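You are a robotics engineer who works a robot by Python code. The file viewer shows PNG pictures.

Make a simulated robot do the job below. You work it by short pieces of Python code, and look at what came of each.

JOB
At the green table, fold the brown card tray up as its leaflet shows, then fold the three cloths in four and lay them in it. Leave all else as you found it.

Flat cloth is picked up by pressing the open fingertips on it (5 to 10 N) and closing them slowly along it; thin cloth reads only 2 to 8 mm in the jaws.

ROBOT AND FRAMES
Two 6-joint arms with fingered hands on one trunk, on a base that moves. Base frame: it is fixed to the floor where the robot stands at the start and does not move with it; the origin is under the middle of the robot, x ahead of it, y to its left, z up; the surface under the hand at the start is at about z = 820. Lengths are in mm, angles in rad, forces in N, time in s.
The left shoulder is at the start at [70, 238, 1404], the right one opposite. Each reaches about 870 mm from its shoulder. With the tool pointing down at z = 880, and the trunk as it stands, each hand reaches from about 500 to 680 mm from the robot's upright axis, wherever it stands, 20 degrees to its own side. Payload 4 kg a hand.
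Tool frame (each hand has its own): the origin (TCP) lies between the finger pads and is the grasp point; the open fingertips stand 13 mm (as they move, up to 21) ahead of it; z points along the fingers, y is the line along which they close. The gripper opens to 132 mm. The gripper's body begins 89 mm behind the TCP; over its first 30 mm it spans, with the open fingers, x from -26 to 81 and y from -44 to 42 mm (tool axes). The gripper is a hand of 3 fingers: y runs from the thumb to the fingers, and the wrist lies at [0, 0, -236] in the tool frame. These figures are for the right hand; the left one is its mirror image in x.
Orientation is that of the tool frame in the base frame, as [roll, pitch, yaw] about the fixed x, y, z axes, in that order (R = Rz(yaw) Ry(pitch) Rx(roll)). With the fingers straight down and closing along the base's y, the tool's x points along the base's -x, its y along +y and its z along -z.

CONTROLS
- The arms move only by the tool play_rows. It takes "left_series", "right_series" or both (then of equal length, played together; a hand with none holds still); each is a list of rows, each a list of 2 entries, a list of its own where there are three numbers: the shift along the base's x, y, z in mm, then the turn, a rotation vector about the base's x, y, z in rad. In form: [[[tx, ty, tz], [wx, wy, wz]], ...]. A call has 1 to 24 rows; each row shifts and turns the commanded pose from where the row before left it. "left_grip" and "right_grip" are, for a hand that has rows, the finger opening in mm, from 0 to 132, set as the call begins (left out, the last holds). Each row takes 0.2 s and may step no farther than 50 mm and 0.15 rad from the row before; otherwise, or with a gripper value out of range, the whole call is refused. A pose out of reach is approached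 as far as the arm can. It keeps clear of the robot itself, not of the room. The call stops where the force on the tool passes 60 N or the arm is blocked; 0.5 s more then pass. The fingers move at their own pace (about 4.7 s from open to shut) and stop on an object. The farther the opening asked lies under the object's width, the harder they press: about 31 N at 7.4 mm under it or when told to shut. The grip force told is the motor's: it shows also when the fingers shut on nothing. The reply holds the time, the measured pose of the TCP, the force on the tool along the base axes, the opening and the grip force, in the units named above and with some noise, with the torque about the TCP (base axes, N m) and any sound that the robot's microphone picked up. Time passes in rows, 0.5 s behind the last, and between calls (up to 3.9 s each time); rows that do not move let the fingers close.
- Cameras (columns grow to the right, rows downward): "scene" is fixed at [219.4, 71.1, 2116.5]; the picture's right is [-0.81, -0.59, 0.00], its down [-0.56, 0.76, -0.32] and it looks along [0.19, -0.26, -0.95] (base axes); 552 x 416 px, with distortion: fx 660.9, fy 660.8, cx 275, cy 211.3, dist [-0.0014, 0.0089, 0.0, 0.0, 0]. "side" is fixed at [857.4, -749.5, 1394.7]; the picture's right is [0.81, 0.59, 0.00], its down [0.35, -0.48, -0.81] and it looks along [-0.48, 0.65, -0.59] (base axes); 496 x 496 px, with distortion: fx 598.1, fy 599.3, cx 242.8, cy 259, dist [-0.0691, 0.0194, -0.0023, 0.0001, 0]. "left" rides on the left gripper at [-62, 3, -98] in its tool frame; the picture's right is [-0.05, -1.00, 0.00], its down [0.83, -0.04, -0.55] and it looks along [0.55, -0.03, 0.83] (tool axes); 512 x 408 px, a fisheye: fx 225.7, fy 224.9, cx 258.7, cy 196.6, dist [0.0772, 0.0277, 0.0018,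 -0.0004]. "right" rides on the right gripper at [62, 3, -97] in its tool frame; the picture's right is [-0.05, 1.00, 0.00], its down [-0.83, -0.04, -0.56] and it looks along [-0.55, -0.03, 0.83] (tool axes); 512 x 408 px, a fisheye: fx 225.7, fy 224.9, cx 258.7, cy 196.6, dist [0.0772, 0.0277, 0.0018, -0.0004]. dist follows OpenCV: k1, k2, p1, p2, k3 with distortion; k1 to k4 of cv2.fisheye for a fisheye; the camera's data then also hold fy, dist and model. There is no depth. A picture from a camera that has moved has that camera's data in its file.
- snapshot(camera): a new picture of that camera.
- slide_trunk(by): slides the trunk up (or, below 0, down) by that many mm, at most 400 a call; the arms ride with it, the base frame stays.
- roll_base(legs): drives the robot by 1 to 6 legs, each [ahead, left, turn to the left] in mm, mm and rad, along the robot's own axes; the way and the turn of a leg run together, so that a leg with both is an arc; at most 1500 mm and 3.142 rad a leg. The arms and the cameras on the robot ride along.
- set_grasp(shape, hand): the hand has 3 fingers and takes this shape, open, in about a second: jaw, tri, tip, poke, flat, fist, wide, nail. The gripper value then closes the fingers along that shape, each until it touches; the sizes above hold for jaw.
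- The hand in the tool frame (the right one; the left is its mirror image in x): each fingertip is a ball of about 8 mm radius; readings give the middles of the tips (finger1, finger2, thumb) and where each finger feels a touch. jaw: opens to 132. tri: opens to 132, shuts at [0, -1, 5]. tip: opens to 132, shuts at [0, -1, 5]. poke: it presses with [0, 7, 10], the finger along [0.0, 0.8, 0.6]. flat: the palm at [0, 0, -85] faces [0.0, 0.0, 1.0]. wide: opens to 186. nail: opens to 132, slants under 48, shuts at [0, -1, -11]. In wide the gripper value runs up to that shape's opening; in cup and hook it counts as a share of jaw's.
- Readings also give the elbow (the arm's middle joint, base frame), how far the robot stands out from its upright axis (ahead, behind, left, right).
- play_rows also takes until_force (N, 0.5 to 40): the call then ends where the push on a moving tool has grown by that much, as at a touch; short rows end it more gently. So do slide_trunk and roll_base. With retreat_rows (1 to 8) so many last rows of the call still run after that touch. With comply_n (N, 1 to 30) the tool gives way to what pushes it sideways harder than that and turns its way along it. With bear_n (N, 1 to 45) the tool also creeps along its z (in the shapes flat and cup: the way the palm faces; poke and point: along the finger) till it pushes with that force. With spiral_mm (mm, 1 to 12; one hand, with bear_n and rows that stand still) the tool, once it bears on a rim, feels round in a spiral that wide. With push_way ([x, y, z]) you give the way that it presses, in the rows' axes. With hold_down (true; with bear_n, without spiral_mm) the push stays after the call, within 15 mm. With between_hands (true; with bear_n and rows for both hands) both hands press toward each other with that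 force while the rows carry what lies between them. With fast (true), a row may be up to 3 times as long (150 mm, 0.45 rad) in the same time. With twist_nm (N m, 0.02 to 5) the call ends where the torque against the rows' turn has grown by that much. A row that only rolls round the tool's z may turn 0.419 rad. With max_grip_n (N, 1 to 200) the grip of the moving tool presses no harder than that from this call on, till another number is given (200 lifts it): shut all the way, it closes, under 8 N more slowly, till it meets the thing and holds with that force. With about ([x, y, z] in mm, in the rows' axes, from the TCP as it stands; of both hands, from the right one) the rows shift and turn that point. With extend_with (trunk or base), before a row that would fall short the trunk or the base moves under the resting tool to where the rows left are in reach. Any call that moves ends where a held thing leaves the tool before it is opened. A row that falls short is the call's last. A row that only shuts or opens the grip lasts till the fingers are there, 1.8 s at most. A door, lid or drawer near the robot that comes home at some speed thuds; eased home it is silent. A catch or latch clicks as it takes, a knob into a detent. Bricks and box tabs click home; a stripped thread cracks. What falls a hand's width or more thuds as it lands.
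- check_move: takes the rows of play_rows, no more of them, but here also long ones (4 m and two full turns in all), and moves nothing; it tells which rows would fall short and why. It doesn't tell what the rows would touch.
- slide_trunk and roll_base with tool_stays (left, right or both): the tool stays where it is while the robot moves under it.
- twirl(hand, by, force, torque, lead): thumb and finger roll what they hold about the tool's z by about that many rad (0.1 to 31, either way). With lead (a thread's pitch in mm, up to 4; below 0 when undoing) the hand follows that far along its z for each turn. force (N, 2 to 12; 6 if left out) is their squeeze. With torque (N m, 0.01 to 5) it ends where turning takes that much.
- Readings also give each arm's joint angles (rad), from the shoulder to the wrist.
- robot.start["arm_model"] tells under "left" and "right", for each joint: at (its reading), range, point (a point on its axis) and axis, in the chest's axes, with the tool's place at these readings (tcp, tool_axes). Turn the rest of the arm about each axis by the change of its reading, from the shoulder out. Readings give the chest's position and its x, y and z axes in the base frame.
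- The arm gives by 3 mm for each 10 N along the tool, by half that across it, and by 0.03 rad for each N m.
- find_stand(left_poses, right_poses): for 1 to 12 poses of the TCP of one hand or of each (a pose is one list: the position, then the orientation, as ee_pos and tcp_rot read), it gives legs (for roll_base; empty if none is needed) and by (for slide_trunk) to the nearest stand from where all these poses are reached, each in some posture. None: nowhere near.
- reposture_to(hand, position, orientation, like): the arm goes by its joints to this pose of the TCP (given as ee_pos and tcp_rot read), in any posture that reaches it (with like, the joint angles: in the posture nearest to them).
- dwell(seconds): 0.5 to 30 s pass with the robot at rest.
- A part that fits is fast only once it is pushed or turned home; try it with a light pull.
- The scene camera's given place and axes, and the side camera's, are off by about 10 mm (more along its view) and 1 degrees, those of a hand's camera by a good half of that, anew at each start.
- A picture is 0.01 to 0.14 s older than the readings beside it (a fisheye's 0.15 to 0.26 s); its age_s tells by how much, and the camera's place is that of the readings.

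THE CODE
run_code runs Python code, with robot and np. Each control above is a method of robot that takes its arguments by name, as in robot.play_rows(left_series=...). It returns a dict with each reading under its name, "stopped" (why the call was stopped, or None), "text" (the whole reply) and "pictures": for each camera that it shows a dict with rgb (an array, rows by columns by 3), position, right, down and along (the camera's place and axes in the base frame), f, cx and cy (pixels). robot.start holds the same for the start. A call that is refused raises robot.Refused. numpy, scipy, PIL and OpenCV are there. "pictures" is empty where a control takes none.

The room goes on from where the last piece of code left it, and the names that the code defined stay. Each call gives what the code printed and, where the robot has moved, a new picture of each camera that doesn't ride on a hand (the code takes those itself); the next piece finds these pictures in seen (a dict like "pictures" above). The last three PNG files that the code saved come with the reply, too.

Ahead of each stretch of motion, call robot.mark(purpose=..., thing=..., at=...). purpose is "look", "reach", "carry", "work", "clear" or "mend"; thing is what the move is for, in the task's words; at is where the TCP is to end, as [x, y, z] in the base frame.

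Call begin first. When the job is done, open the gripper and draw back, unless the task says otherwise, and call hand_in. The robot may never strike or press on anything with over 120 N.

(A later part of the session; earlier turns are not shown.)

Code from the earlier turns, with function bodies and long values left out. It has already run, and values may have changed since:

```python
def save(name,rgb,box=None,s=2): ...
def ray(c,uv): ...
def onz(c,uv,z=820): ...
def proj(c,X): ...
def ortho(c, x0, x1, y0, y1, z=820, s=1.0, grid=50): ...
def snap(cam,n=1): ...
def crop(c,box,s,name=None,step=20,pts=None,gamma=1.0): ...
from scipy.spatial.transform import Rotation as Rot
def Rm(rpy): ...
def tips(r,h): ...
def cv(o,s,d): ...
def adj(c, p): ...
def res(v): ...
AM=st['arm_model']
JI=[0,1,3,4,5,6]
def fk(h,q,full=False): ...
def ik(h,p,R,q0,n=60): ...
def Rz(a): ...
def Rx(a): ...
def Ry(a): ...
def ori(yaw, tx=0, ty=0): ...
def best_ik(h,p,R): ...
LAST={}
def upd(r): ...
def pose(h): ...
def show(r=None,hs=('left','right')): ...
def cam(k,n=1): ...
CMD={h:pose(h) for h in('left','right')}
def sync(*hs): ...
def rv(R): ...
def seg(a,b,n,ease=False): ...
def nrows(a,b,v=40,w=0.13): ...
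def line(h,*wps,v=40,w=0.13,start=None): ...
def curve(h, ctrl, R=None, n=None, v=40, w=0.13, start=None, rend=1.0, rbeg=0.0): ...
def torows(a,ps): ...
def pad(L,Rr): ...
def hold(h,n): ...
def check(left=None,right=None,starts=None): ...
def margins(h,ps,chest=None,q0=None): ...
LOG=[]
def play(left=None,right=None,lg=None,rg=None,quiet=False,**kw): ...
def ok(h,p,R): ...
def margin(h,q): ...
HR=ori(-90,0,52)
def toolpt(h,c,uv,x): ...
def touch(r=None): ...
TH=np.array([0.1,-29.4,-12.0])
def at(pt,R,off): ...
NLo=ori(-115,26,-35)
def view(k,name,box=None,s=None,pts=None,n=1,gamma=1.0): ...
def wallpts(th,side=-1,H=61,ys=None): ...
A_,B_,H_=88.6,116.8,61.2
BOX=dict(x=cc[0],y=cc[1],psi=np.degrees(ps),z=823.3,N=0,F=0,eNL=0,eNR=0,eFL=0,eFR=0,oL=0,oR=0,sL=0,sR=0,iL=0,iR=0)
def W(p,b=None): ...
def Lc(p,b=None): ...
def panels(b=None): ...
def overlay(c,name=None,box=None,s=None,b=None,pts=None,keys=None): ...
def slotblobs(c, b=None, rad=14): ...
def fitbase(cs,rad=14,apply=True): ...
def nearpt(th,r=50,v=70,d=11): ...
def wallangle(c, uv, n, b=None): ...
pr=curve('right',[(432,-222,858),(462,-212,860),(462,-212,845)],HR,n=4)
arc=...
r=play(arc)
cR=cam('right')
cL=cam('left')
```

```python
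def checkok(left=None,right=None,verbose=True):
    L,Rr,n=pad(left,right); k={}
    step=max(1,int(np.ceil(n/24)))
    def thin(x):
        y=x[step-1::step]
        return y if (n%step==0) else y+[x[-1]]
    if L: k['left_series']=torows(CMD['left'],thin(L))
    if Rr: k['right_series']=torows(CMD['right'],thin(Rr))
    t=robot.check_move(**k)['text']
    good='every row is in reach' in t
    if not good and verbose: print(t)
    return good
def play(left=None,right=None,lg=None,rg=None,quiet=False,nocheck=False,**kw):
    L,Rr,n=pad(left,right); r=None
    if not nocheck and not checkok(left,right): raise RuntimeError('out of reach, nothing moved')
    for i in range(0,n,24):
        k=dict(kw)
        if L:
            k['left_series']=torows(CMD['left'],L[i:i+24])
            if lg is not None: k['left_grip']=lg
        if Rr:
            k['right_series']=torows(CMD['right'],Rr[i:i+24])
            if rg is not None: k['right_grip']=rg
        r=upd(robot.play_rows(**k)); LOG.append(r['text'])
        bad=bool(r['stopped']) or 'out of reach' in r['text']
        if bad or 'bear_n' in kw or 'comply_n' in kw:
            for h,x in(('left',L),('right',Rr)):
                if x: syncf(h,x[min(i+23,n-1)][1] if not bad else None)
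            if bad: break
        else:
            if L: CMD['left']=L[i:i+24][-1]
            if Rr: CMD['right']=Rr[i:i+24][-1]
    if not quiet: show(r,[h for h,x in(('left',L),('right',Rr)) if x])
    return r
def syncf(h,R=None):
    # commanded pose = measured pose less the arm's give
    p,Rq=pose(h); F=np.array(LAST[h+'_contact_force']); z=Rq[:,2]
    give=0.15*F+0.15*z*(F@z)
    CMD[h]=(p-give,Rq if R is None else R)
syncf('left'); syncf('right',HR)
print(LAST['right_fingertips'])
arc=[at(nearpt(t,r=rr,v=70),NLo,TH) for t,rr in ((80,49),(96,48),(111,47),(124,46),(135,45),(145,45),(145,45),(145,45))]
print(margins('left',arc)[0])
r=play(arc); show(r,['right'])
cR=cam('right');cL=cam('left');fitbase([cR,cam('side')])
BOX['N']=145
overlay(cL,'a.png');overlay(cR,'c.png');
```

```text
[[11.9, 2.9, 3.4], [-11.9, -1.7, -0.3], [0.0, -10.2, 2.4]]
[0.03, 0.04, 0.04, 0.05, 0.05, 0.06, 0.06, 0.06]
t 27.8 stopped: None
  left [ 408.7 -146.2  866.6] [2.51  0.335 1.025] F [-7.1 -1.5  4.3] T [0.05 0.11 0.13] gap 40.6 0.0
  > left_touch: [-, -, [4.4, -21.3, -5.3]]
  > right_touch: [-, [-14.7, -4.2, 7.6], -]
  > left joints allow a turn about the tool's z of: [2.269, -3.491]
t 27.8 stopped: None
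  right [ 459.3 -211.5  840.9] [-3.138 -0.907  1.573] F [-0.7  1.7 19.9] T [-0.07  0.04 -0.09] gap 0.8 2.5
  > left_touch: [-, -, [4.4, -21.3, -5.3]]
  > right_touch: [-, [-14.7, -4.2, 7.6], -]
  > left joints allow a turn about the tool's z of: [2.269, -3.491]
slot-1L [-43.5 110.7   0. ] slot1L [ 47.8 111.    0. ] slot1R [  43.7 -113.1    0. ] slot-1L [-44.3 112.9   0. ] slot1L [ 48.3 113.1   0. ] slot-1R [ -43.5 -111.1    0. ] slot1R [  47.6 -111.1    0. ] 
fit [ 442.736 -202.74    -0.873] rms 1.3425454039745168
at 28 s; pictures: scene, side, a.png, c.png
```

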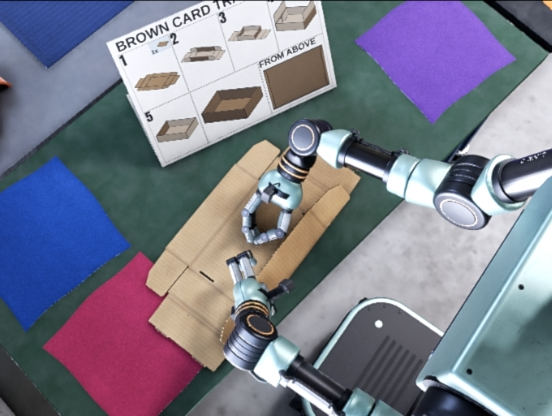

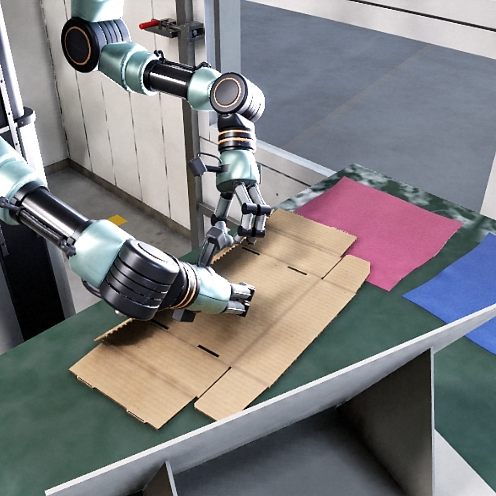

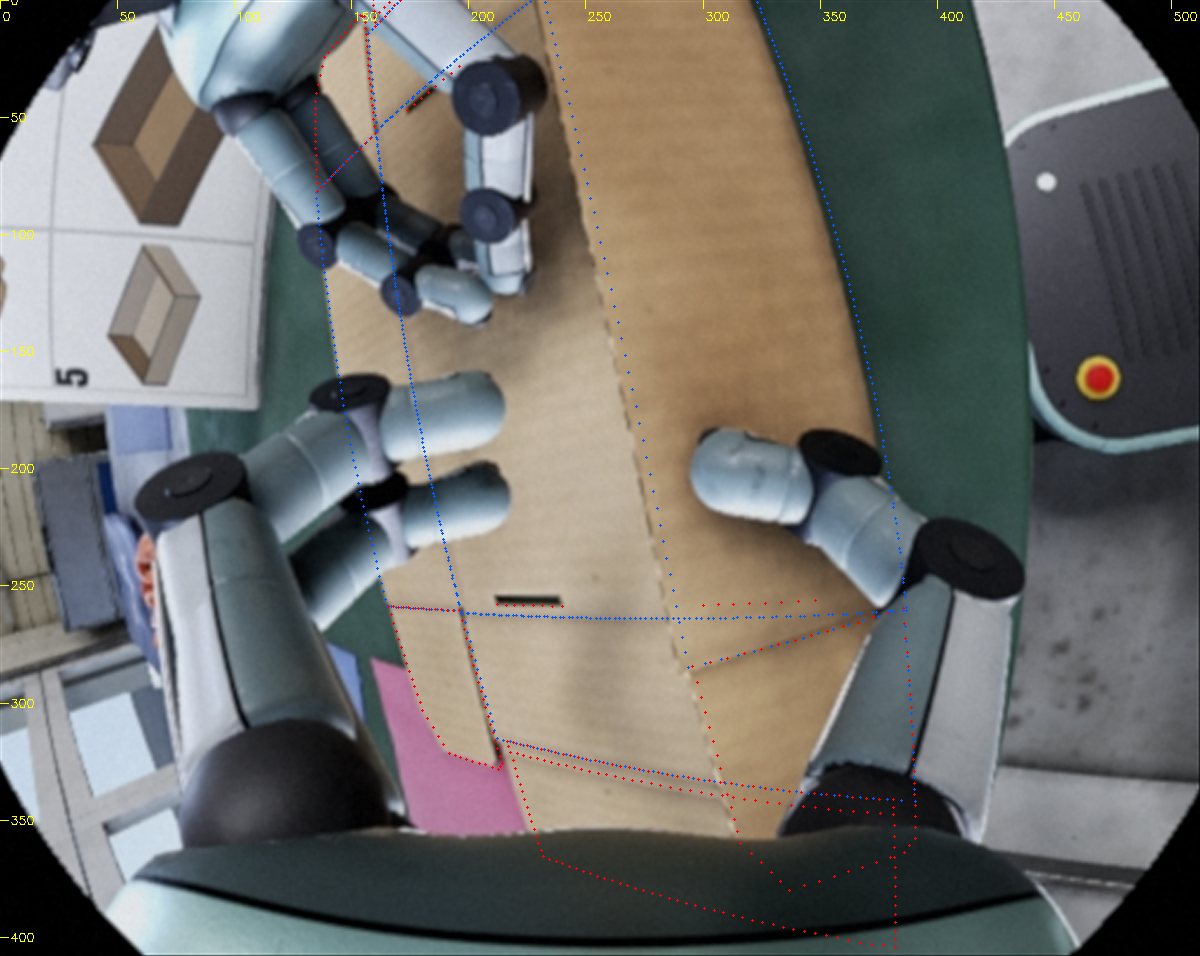

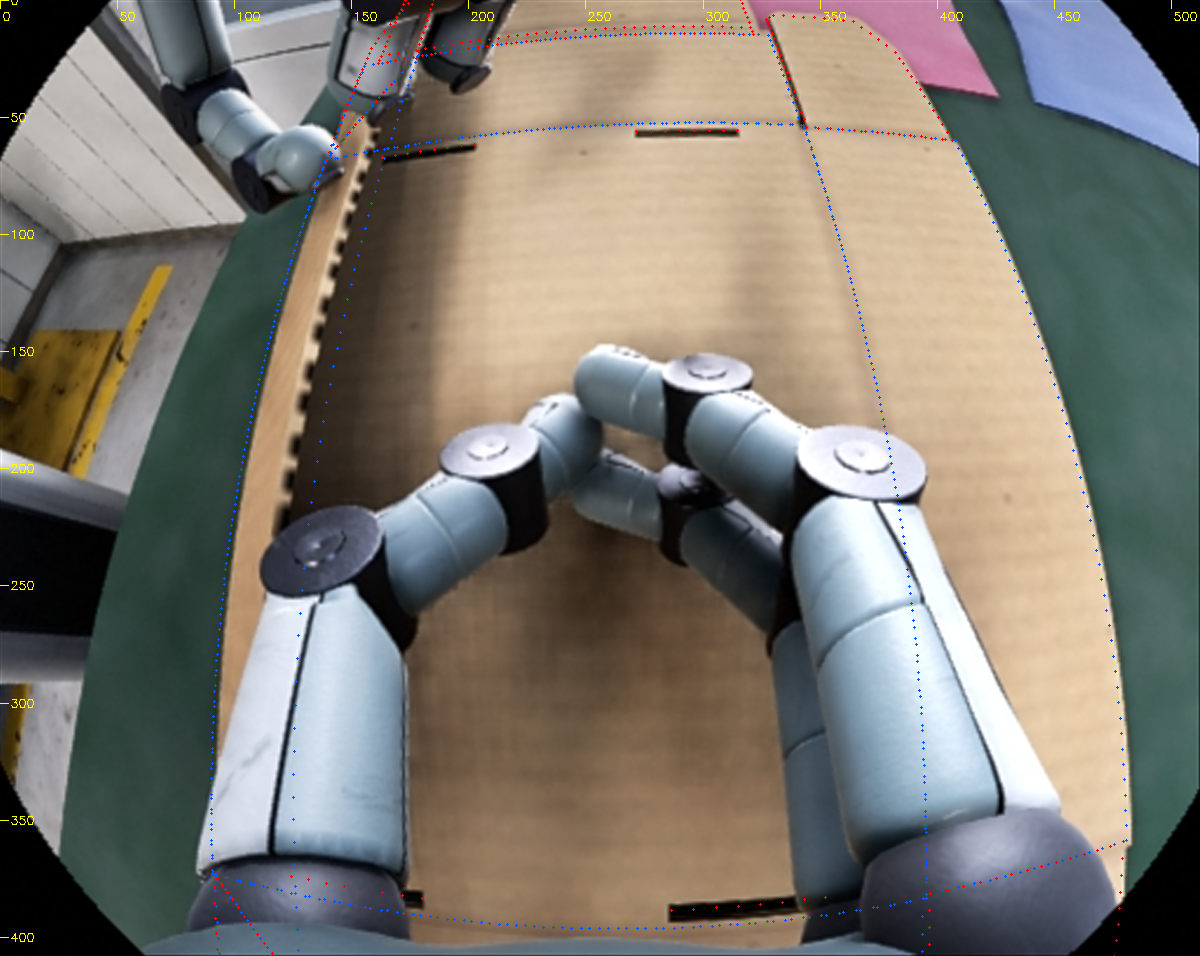

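```python
r=upd(robot.dwell(seconds=3)); show(r,['left'])
r=play([at(nearpt(t,r=rr,v=72),NLo,TH) for t,rr in ((130,46),(112,47),(95,48),(80,49),(70,50))])
cR=cam('right');cL=cam('left');fitbase([cR,cam('side')])
BOX['N']=80
overlay(cL,'a.png',(150,100,400,350));overlay(cR,'c.png');
```

```text
t 30.8 stopped: None
  left [ 409.7 -145.9  868.3] [2.508 0.333 1.025] F [-5.8 -0.5  7. ] T [0.08 0.16 0.09] gap 41.0 0.0
  > left_touch: [-, -, [5.2, -22.9, -2.8]]
  > right_touch: [-, [-15.9, -4.5, 8.0], -]
t 32.3 stopped: None
  left [ 355.5 -143.   874.1] [2.505 0.332 1.025] F [ 0.1 -0.2 -0.2] T [-0.01  0.   -0.01] gap 40.7 0.0
  > right_touch: [-, [-15.5, -6.3, 8.5], -]
  > left joints allow a turn about the tool's z of: [2.269, -3.491]
slot-1L [-44.9 110.3   0. ] slot1L [ 45.9 111.1   0. ] slot1R [  42.7 -112.9    0. ] slot-1L [-46.4 112.4   0. ] slot1L [ 46.2 113.1   0. ] slot1R [  46.3 -111.2    0. ] 
fit [ 442.419 -202.916   -1.052] rms 1.2115795629525168
at 32 s; pictures: scene, side, a.png, c.png
```

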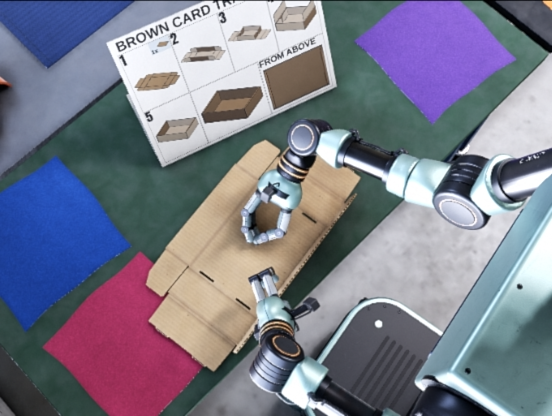

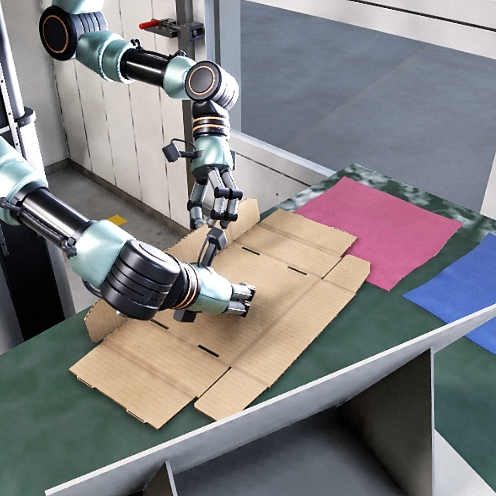

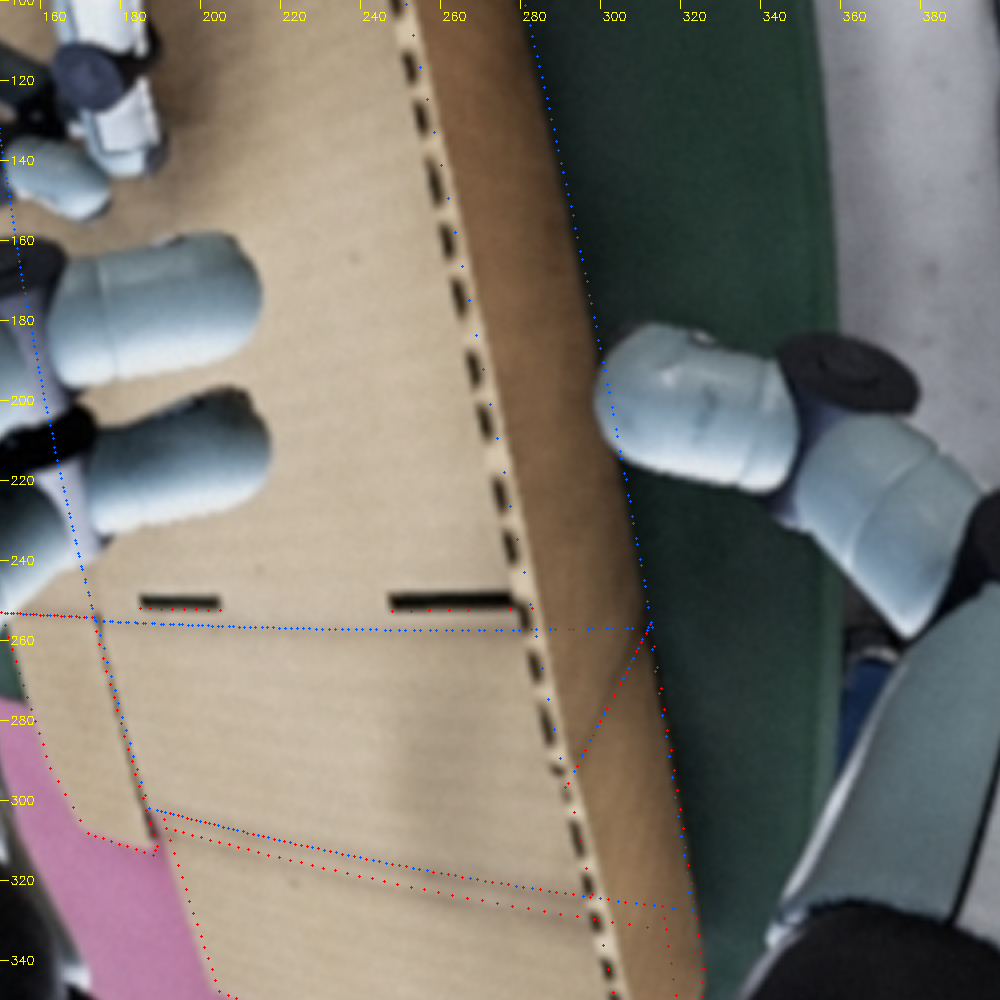

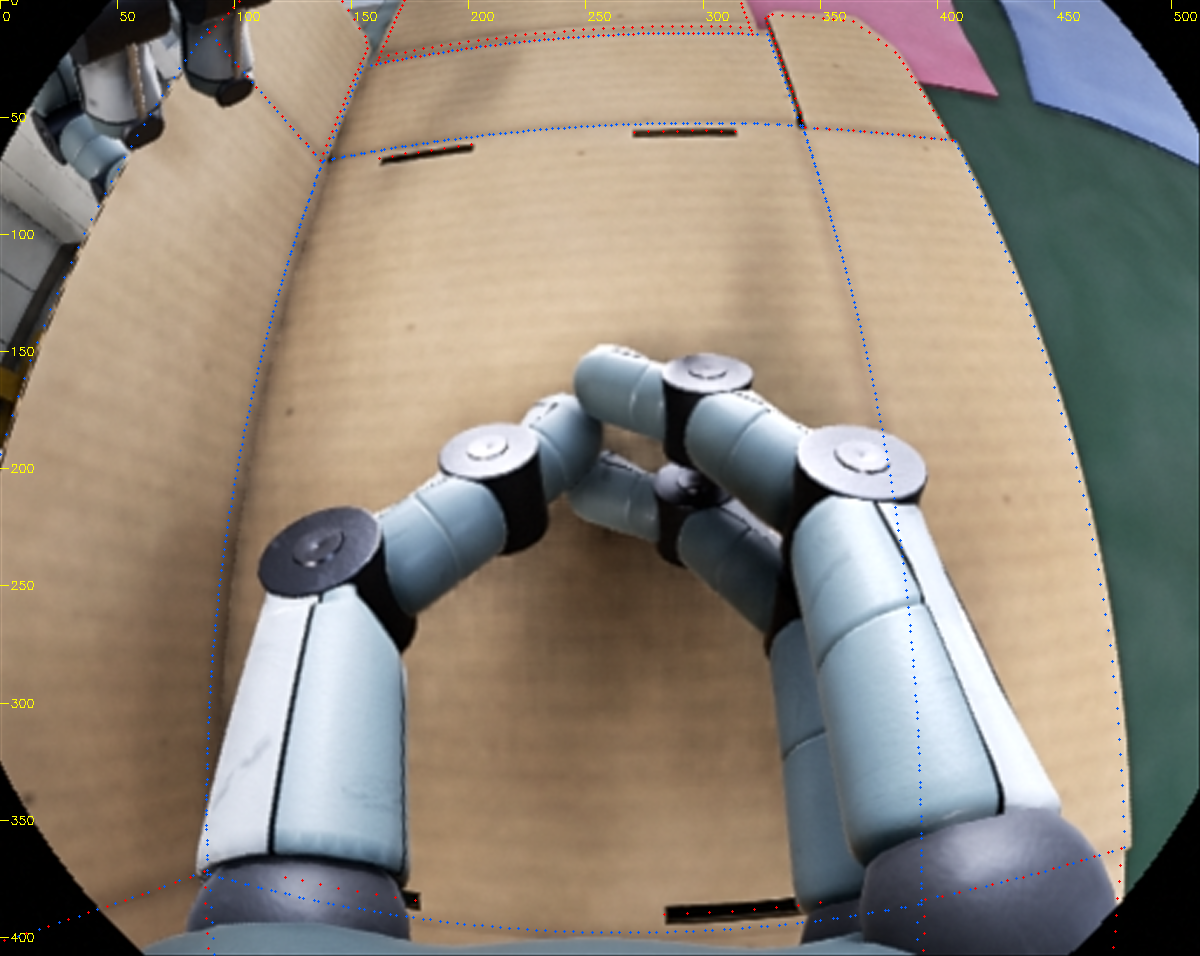

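```python
BOX['N']=80
cR=cam('right',4);cL=cam('left',4)
crop(cR,(0,0,130,100),9,'a.png',pts=proj(cR,tips(LAST,'left')),gamma=0.7)
crop(cL,(120,100,240,240),7,'b.png',pts=proj(cL,np.r_[tips(LAST,'right'),tips(LAST,'left')]),gamma=0.7)
crop(cR,(210,130,330,250),8,'c.png',pts=proj(cR,tips(LAST,'right')),gamma=0.7)
print(LAST['left_fingertips'],LAST['right_fingertips'])
```

```text
[[-12.2, 27.1, -11.3], [12.1, 27.6, -10.8], [-0.8, -30.0, -11.3]] [[11.9, 2.9, 3.4], [-11.9, -1.7, -0.3], [0.0, -9.8, 2.8]]
at 32 s; pictures: a.png, b.png, c.png
```

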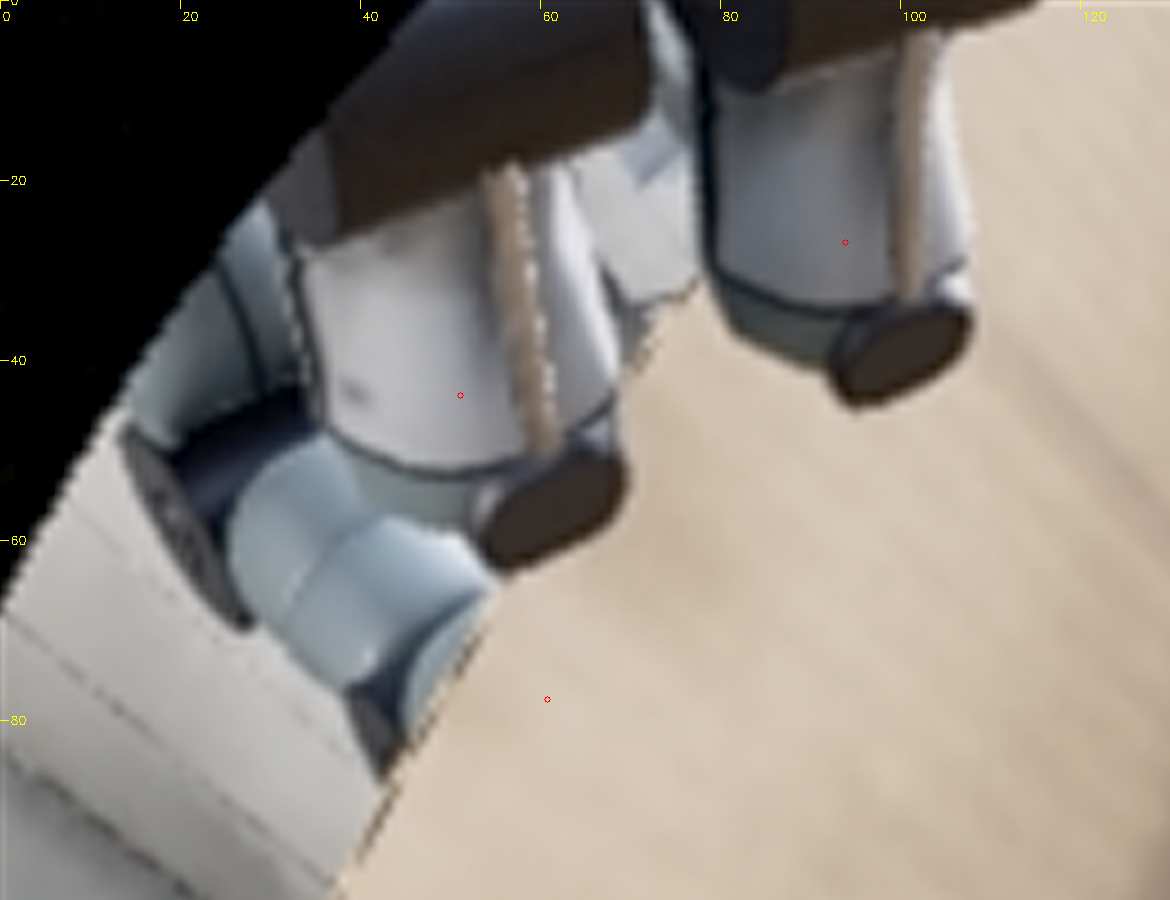

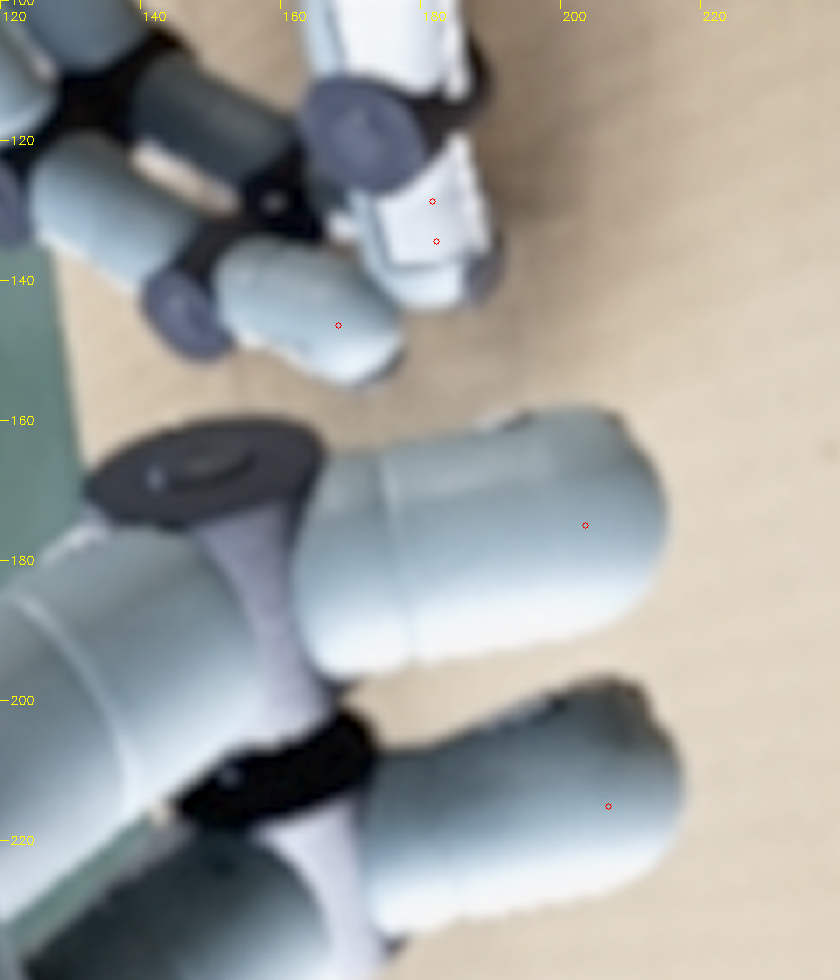

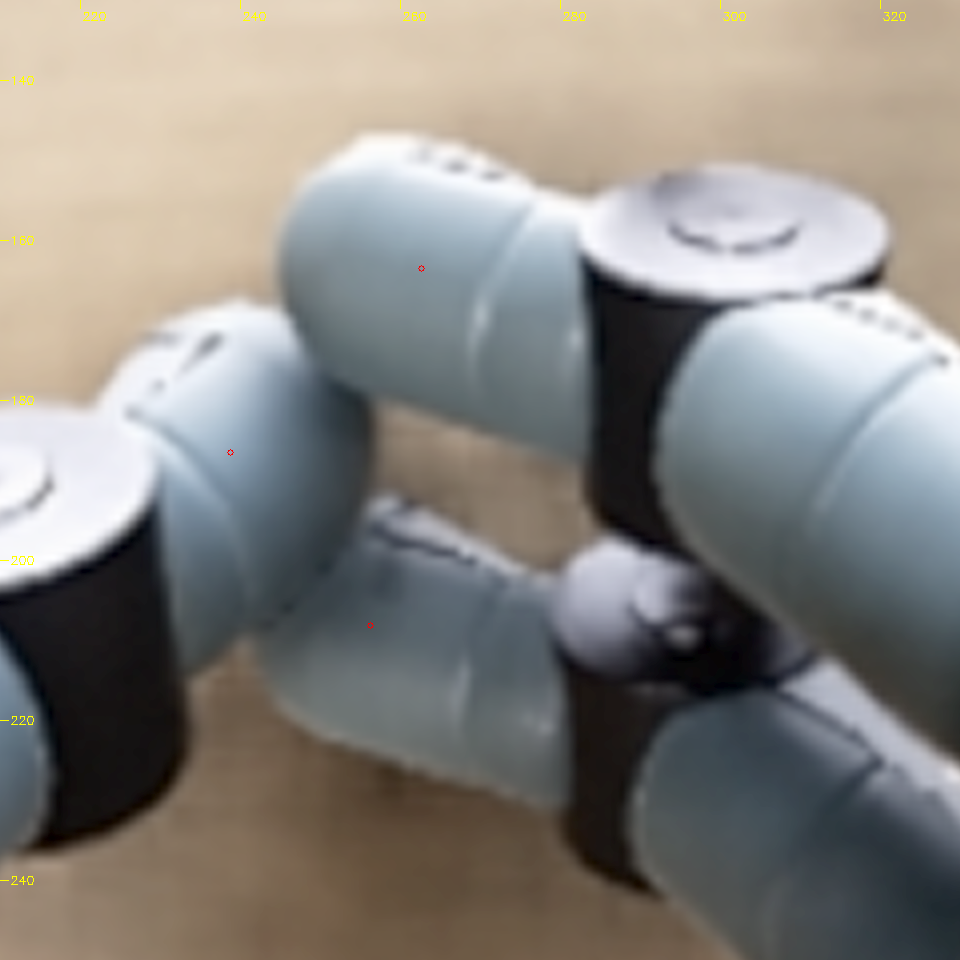

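```python
FG=np.array([0,27.3,-11.0])
def farpt(th,r=50,v=70,d=10):
    t=np.radians(th)
    return W([A_+r*np.cos(t)+d*np.sin(t),v,r*np.sin(t)-d*np.cos(t)])
FO=ori(-90+BOX['psi'],-4.5,0)
pF=at(W([A_+H_+16,95,16]),FO,FG)
print(pF[0])
pl=curve('left',[CMD['left'][0]+[0,0,70],pF[0]+[-120,0,110],pF[0]+[0,0,50],pF[0]],FO,rbeg=0.2,rend=0.9)
print(len(pl),margins('left',pl)[0]); print(checkok(pl))
arc=[at(W([A_+H_+16,95,7]),FO,FG),at(W([A_+H_-6,95,7]),FO,FG)]+[at(farpt(t,v=95-25*min(1,t/90)),ori(-90,-4.5-10*min(1,t/60),-26*min(1,t/110)),FG) for t in range(20,146,15)]
print(margins('left',pl+arc)[0][len(pl):]); print(checkok(pl[-1:]+arc))
```

```text
[ 581.86  -110.474  830.475]
10 [0.04, 0.07, 0.02, -0.01, -0.03, -0.04, -0.04, 0.01, 0.09, -1]
left hand would fall short: row 4, 5, 6, 7, 8, 9 (row 4: the arm would meet the robot's body; short by 18.0 mm and 0.07 rad; the last pose is in reach with the trunk moved by -150.0 mm; with extend_with the robot looks for a place from which the rows are in reach)
left fingertips at the last pose, as now bent (base frame): [[610.0, -123.0, 839.0], [611.0, -99.0, 839.0], [553.0, -110.0, 845.0]]
False
[-1, -1, -1, -1, -1, -1, -1, -1, -1, -1, -1]
left hand would fall short: row 1, 2, 3, 4, 5, 6, 7, 8, 9 (row 1: the arm would meet the robot's body; short by 205.0 mm and 0.75 rad; another posture of the arm reaches the last pose; with extend_with the robot looks for a place from which the rows are in reach)
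left fingertips at the last pose, as now bent (base frame): [[502.0, -145.0, 868.0], [500.0, -123.0, 858.0], [445.0, -131.0, 877.0]]
False
at 32 s; pictures: scene, side
```

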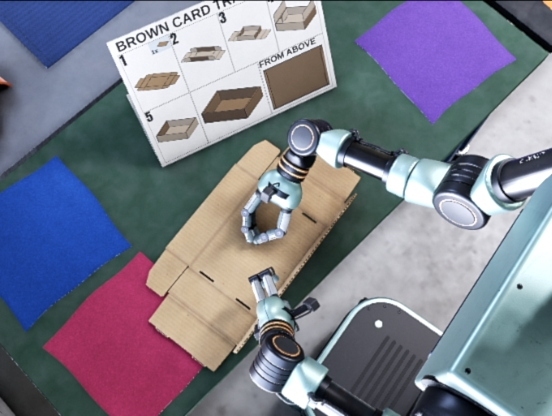

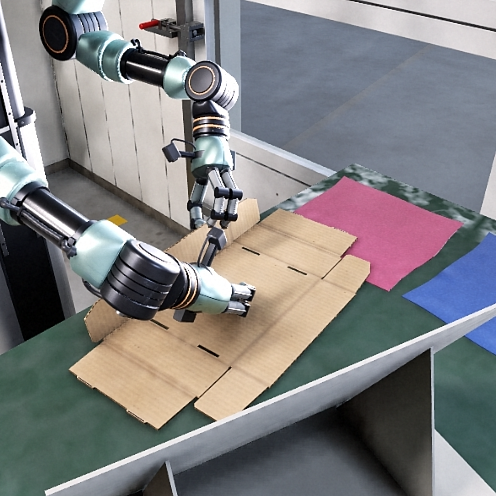

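```python
def fkb(h,q):
    p,R=fk(h,q); A=np.array(LAST['chest axes']).T
    return np.array(LAST['chest position'])+A@p,A@R
def probe(q1,q2,q4=1.1):
    a=fkb('left',[q1,0.15,0,q4,0,-1.0,0]); b=fkb('left',[q1,q2,0,q4,0,-1.0,0])
    s=(CMD['left'][0]+[0,120,60],CMD['left'][1])
    t=robot.check_move(left_series=torows(CMD['left'],[s,a,b]))['text']
    return 'every row' in t,t
for q1 in(-0.5,0,0.2,0.35,0.5,0.65,0.8,1.0,1.2):
    lo,hi=-0.40,-0.1
    for i in range(5):
        m=(lo+hi)/2
        if probe(q1,m)[0]: hi=m
        else: lo=m
    print(q1,round(hi,3),probe(q1,lo)[1][:120])
```

```text
-0.5 -0.156 left hand would fall short: row 3 (row 3: the arm would meet the robot's body; short by 4.0 mm and 0.0 rad; the last pos
0 -0.175 left hand would fall short: row 3 (row 3: the arm would meet the robot's body; short by 8.0 mm and 0.017 rad; the last p
0.2 -0.166 left hand would fall short: row 3 (row 3: the arm would meet the robot's body; short by 4.0 mm and 0.0 rad; the last pos
0.35 -0.175 left hand would fall short: row 3 (row 3: the arm would meet the robot's body; short by 9.0 mm and 0.017 rad; the last p
0.5 -0.222 left hand would fall short: row 3 (row 3: the arm would meet the robot's body; short by 10.0 mm and 0.017 rad; the last 
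0.65 -0.259 left hand would fall short: row 3 (row 3: the arm would meet the robot's body; short by 4.0 mm and 0.0 rad; the last pos
0.8 -0.306 left hand would fall short: row 3 (row 3: the arm would meet the robot's body; short by 10.0 mm and 0.017 rad; the last 
1.0 -0.344 left hand would fall short: row 3 (row 3: the arm would meet the robot's body; short by 4.0 mm and 0.0 rad; the last pos
1.2 -0.381 left hand would fall short: row 3 (row 3: the arm would meet the robot's body; short by 6.0 mm and 0.0 rad; the last pos
at 32 s; pictures: scene, side
```

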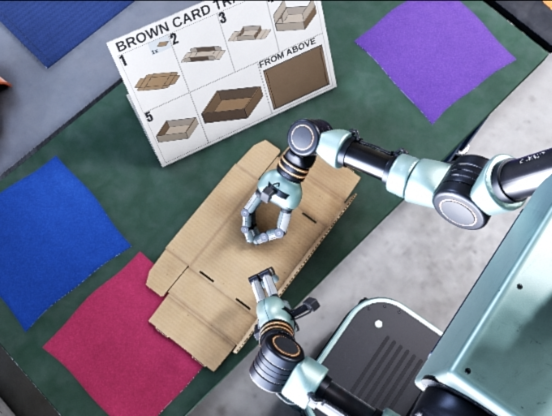

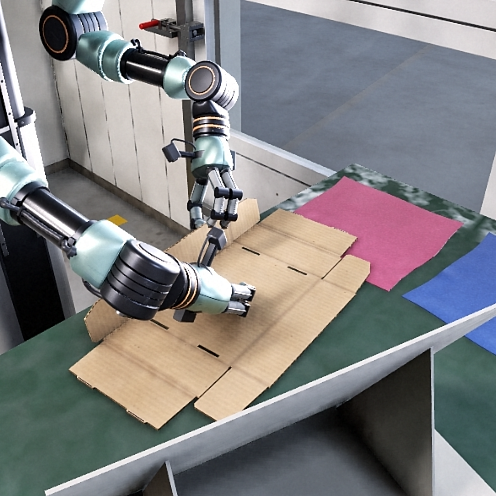

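```python
def margin(h,q):
    rg=np.array(AM[h]['range']); m=np.minimum(q-rg[:,0],rg[:,1]-q)[JI].min()
    lim=np.interp(q[0],[-0.5,0,0.35,0.5,0.65,0.8,1.0,1.2],[-0.15,-0.16,-0.17,-0.215,-0.255,-0.295,-0.34,-0.375])
    return min(m,q[1]-lim,q[3]-0.3)
def ik(h,p,R,q0,n=60):
    q=np.array(q0,float); rg=np.array(AM[h]['range']).copy(); rg[3,0]=0.25
    for it in range(n):
        P_,R_,pts,axs=fk(h,q,True)
        e=np.r_[(p-P_)/300,Rot.from_matrix(R@R_.T).as_rotvec()]
        if np.linalg.norm(e)<1e-3: break
        J=np.array([np.r_[np.cross(axs[i],P_-pts[i])/300,axs[i]] for i in JI]).T
        dq=J.T@np.linalg.solve(J@J.T+1e-3*np.eye(6),e)
        dq*=min(1,0.3/np.abs(dq).max())
        q[JI]+=dq; q=np.clip(q,rg[:,0],rg[:,1])
    return q,np.linalg.norm(e)
for cz in (1403,1360,1320,1280):
  for z in (835,895):
    s=''
    for x in range(440,681,30):
        q=np.array([0.4,0,0,1.4,0,-1.8,0]); ym=None
        for y in range(240,0,-10):
            q,e=ik('left',np.array([x,y,z-cz]),ori(-90),q,25)
            if e<3e-3 and margin('left',q)>0: ym=y
            else: break
        s+=' %d:%s'%(x,ym)
    print(cz,z,s)
```

```text
1403 835  440:180 470:180 500:170 530:150 560:120 590:90 620:None 650:None 680:None
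1403 895  440:190 470:190 500:180 530:170 560:140 590:100 620:80 650:None 680:None
1360 835  440:190 470:180 500:180 530:160 560:130 590:90 620:110 650:None 680:None
1360 895  440:200 470:190 500:180 530:170 560:150 590:120 620:60 650:120 680:None
1320 835  440:200 470:190 500:180 530:170 560:140 590:110 620:50 650:170 680:None
1320 895  440:None 470:None 500:190 530:170 560:150 590:120 620:80 650:70 680:None
1280 835  440:200 470:190 500:190 530:170 560:150 590:120 620:70 650:90 680:None
1280 895  440:None 470:None 500:None 530:None 560:None 590:130 620:90 650:30 680:150
at 32 s; pictures: none, as the robot has not moved
```

```python
pF=at(W([A_+H_+16,95,22+60]),FO,FG)
pl=curve('left',[CMD['left'][0]+[-5,15,70],(450,-30,930),pF[0]+[-30,30,5],pF[0]],FO,rbeg=0.15,rend=1.0,n=12)
hp=W([-14,-8,22])
pr=curve('right',[CMD['right'][0]+[0,0,22],hp+[0,0,14],hp+[0,0,2]],HR,n=6)
pr=[(CMD['right'][0]+[0,0,9],HR)]+curve('right',[CMD['right'][0]+[-5,0,18],hp+[0,0,10],hp+[0,0,3]],HR,n=5,start=(CMD['right'][0]+[0,0,9],HR))
print(margins('left',pl)[0],margins('right',pr)[0],checkok(pl,pr))
ch=np.array(LAST['chest position'])-[0,0,60]
arc=[at(W([A_+H_+16,95,7]),FO,FG),at(W([A_+H_-6,95,7]),FO,FG)]+[at(farpt(t,v=95-20*min(1,t/90)),ori(-90,-4.5-6*min(1,t/60),-26*min(1,t/110)),FG) for t in range(20,146,15)]
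print(margins('left',arc,ch,q0=np.array([0.8,-0.1,0,0.8,0,-1.6,0]))[0],margins('right',[(hp-[0,0,8],HR)],ch)[0])
```

```text
[0.04, 0.09, 0.1, 0.1, 0.09, 0.08, 0.06, 0.04, 0.02, 0.03, 0.05, 0.08] [0.04, 0.04, 0.03, 0.03, 0.03, 0.03] True
[0.1, 0.04, 0.07, 0.08, 0.09, 0.09, 0.09, 0.09, 0.1, 0.08, 0.07] [0.01]
at 32 s; pictures: scene, side
```

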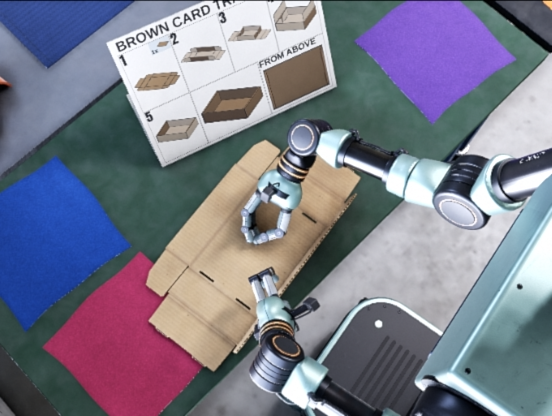

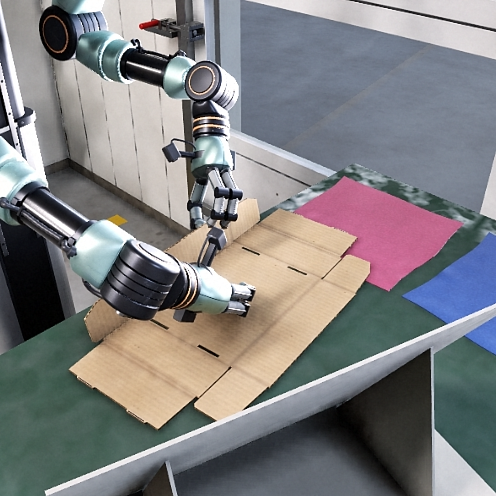

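```python
hp=W([-14,-16,22])
s0=(CMD['left'][0]+[0,4,30],NLo)
pl=[s0]+curve('left',[s0[0]+[20,15,35],(450,-30,930),pF[0]+[-30,30,5],pF[0]],FO,rbeg=0.05,rend=1.0,n=11,start=s0)
print(np.array([p+R@TH for p,R in pl[:4]]))
pr=[(CMD['right'][0]+[0,0,9],HR)]+curve('right',[CMD['right'][0]+[-5,0,18],hp+[0,0,10],hp+[0,0,4]],HR,n=5,start=(CMD['right'][0]+[0,0,9],HR))
robot.mark(purpose='reach',thing='far long wall of the card tray',at=[float(x) for x in pF[0]-[0,0,60]])
r=play(pl,pr)
r=upd(robot.slide_trunk(by=-60,tool_stays='right')); show(r); print(r['chest position']); sync()
r=play(None,[(hp+[0,0,-1],HR)]*8,bear_n=23,push_way=[0,0,-1],hold_down=True)
cR=cam('right');cL=cam('left');fitbase([cR,cam('side'),cL])
overlay(cL,'a.png');overlay(cR,'c.png');print(tips(LAST,'left'))
```

```text
[[ 327.809 -124.981  896.522]
 [ 341.825 -112.463  910.866]
 [ 358.759  -98.557  918.909]
 [ 377.783  -86.268  923.161]]
t 36.0 stopped: None
  left [ 582.  -111.   895.7] [-3.063  0.002  1.553] F [ 0.2 -0.2  0.3] T [ 0.03  0.03 -0.01] gap 40.5 0.1
  right [ 426.7 -222.3  843.3] [-3.126 -0.899  1.564] F [-0.4  0.3  0. ] T [-0.04 -0.05 -0.07] gap 0.4 4.4
  > left joints allow a turn about the tool's z of: [3.142, -2.793]
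  > right joints allow a turn about the tool's z of: [3.142, -2.793]
t 37.6 stopped: None
  left [ 582.1 -110.5  836.2] [-3.063  0.002  1.553] F [ 0.  -0.4  0.4] T [ 0.07 -0.01 -0.01] gap 40.5 0.1
  right [ 427.  -222.   844.4] [-3.126 -0.901  1.564] F [-0.7  0.2  0.8] T [-0.02 -0.04 -0.07] gap 1.8 12.7
  > right_touch: [-, [-15.7, 2.8, 13.9], -]
[-11.1, -223.6, 1343.3]
t 39.7 stopped: None
  right [ 430.9 -218.9  841.1] [ 3.135 -0.913  1.572] F [-0.2 -0.5 22. ] T [-0.11  0.06 -0.08] gap 7.1 2.8
  > right_touch: [-, [-15.1, -6.1, 7.2], -]
  > right joints allow a turn about the tool's z of: [2.967, -2.967]
slot-1L [-46.6 110.7   0. ] slot1L [ 44.9 111.7   0. ] slot-1R [ -44.3 -112.1    0. ] slot-1L [-47.1 112.9   0. ] slot1L [ 44.8 113.8   0. ] slot-1R [ -46.  -111.3    0. ] slot1R [  46.2 -110.6    0. ] slot-1L [-42.9 110.7   0. ] slot1L [ 44.6 111.1   0. ] 
fit [ 442.252 -202.792   -0.698] rms 1.327996488871132
[[ 608.864 -122.976  845.718]
 [ 609.757  -98.689  845.132]
 [ 554.345 -109.693  851.098]]
at 40 s; pictures: scene, side, a.png, c.png
```

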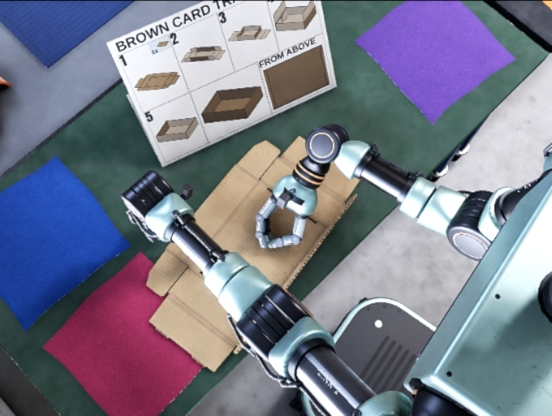

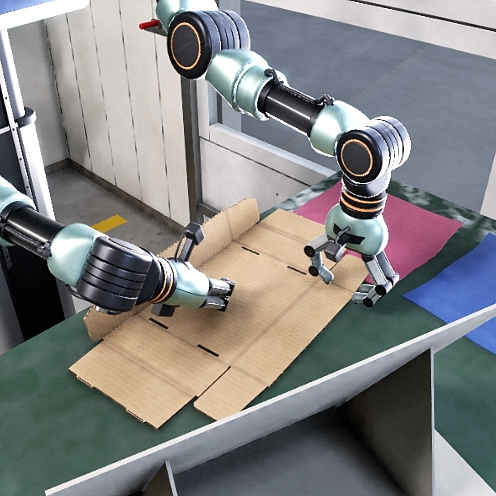

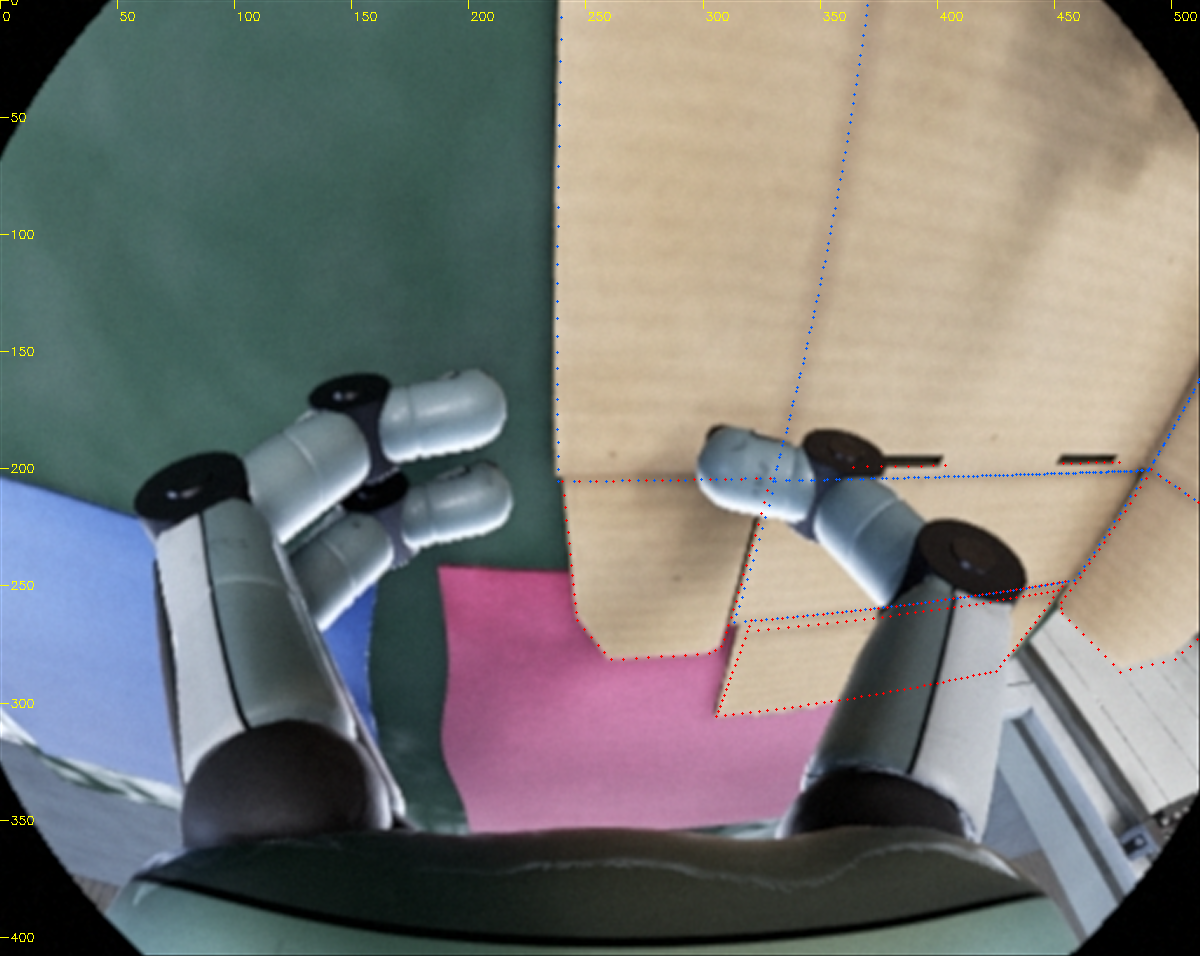

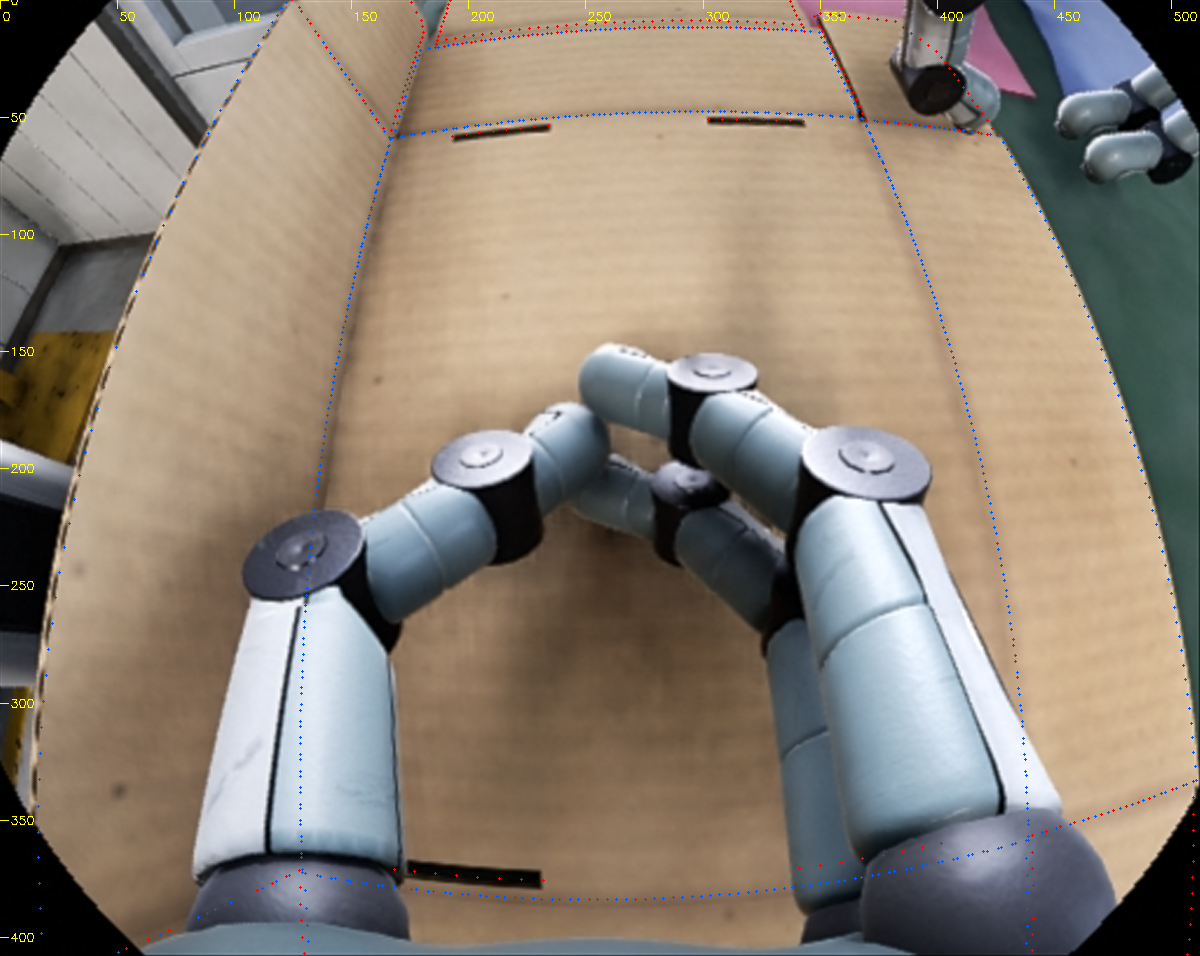

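```python
sync('left'); CMD['left']=(CMD['left'][0],FO)
p=CMD['left'][0]
r=play(line('left',(p+[-2,0,-11],None),v=6)+line('left',(p+[-2,0,-22],None),v=2,start=(p+[-2,0,-11],FO)),until_force=2.5)
print(tips(r,'left'))
cR=cam('right',2); crop(cR,(380,10,512,110),8,'a.png',pts=proj(cR,tips(LAST,'left')),gamma=0.7);
```

```text
t 43.5 stopped: stopped in row 8 (left hand): the force on the tool changed by as much as was asked; the commanded pose now lies on the row's line, as far along as the tool got
  left [ 580.  -111.1  819. ] [-3.067  0.002  1.552] F [ 0.1 -0.7  2.4] T [ 0.05 -0.05 -0.01] gap 39.5 0.1
  > left_touch: [[-11.6, 24.0, -2.4], [12.5, 24.5, -3.0], -]
  > right_touch: [-, [-14.9, -5.4, 7.3], -]
  > left joints allow a turn about the tool's z of: [3.142, -2.793]
  > stopped in row 8 (left hand): the force on the tool changed by as much as was asked; the commanded pose now lies on the row's line, as far along as the tool got
[[ 607.633 -123.803  828.273]
 [ 608.551  -99.517  827.689]
 [ 553.116 -110.466  833.544]]
at 44 s; pictures: scene, side, a.png
```

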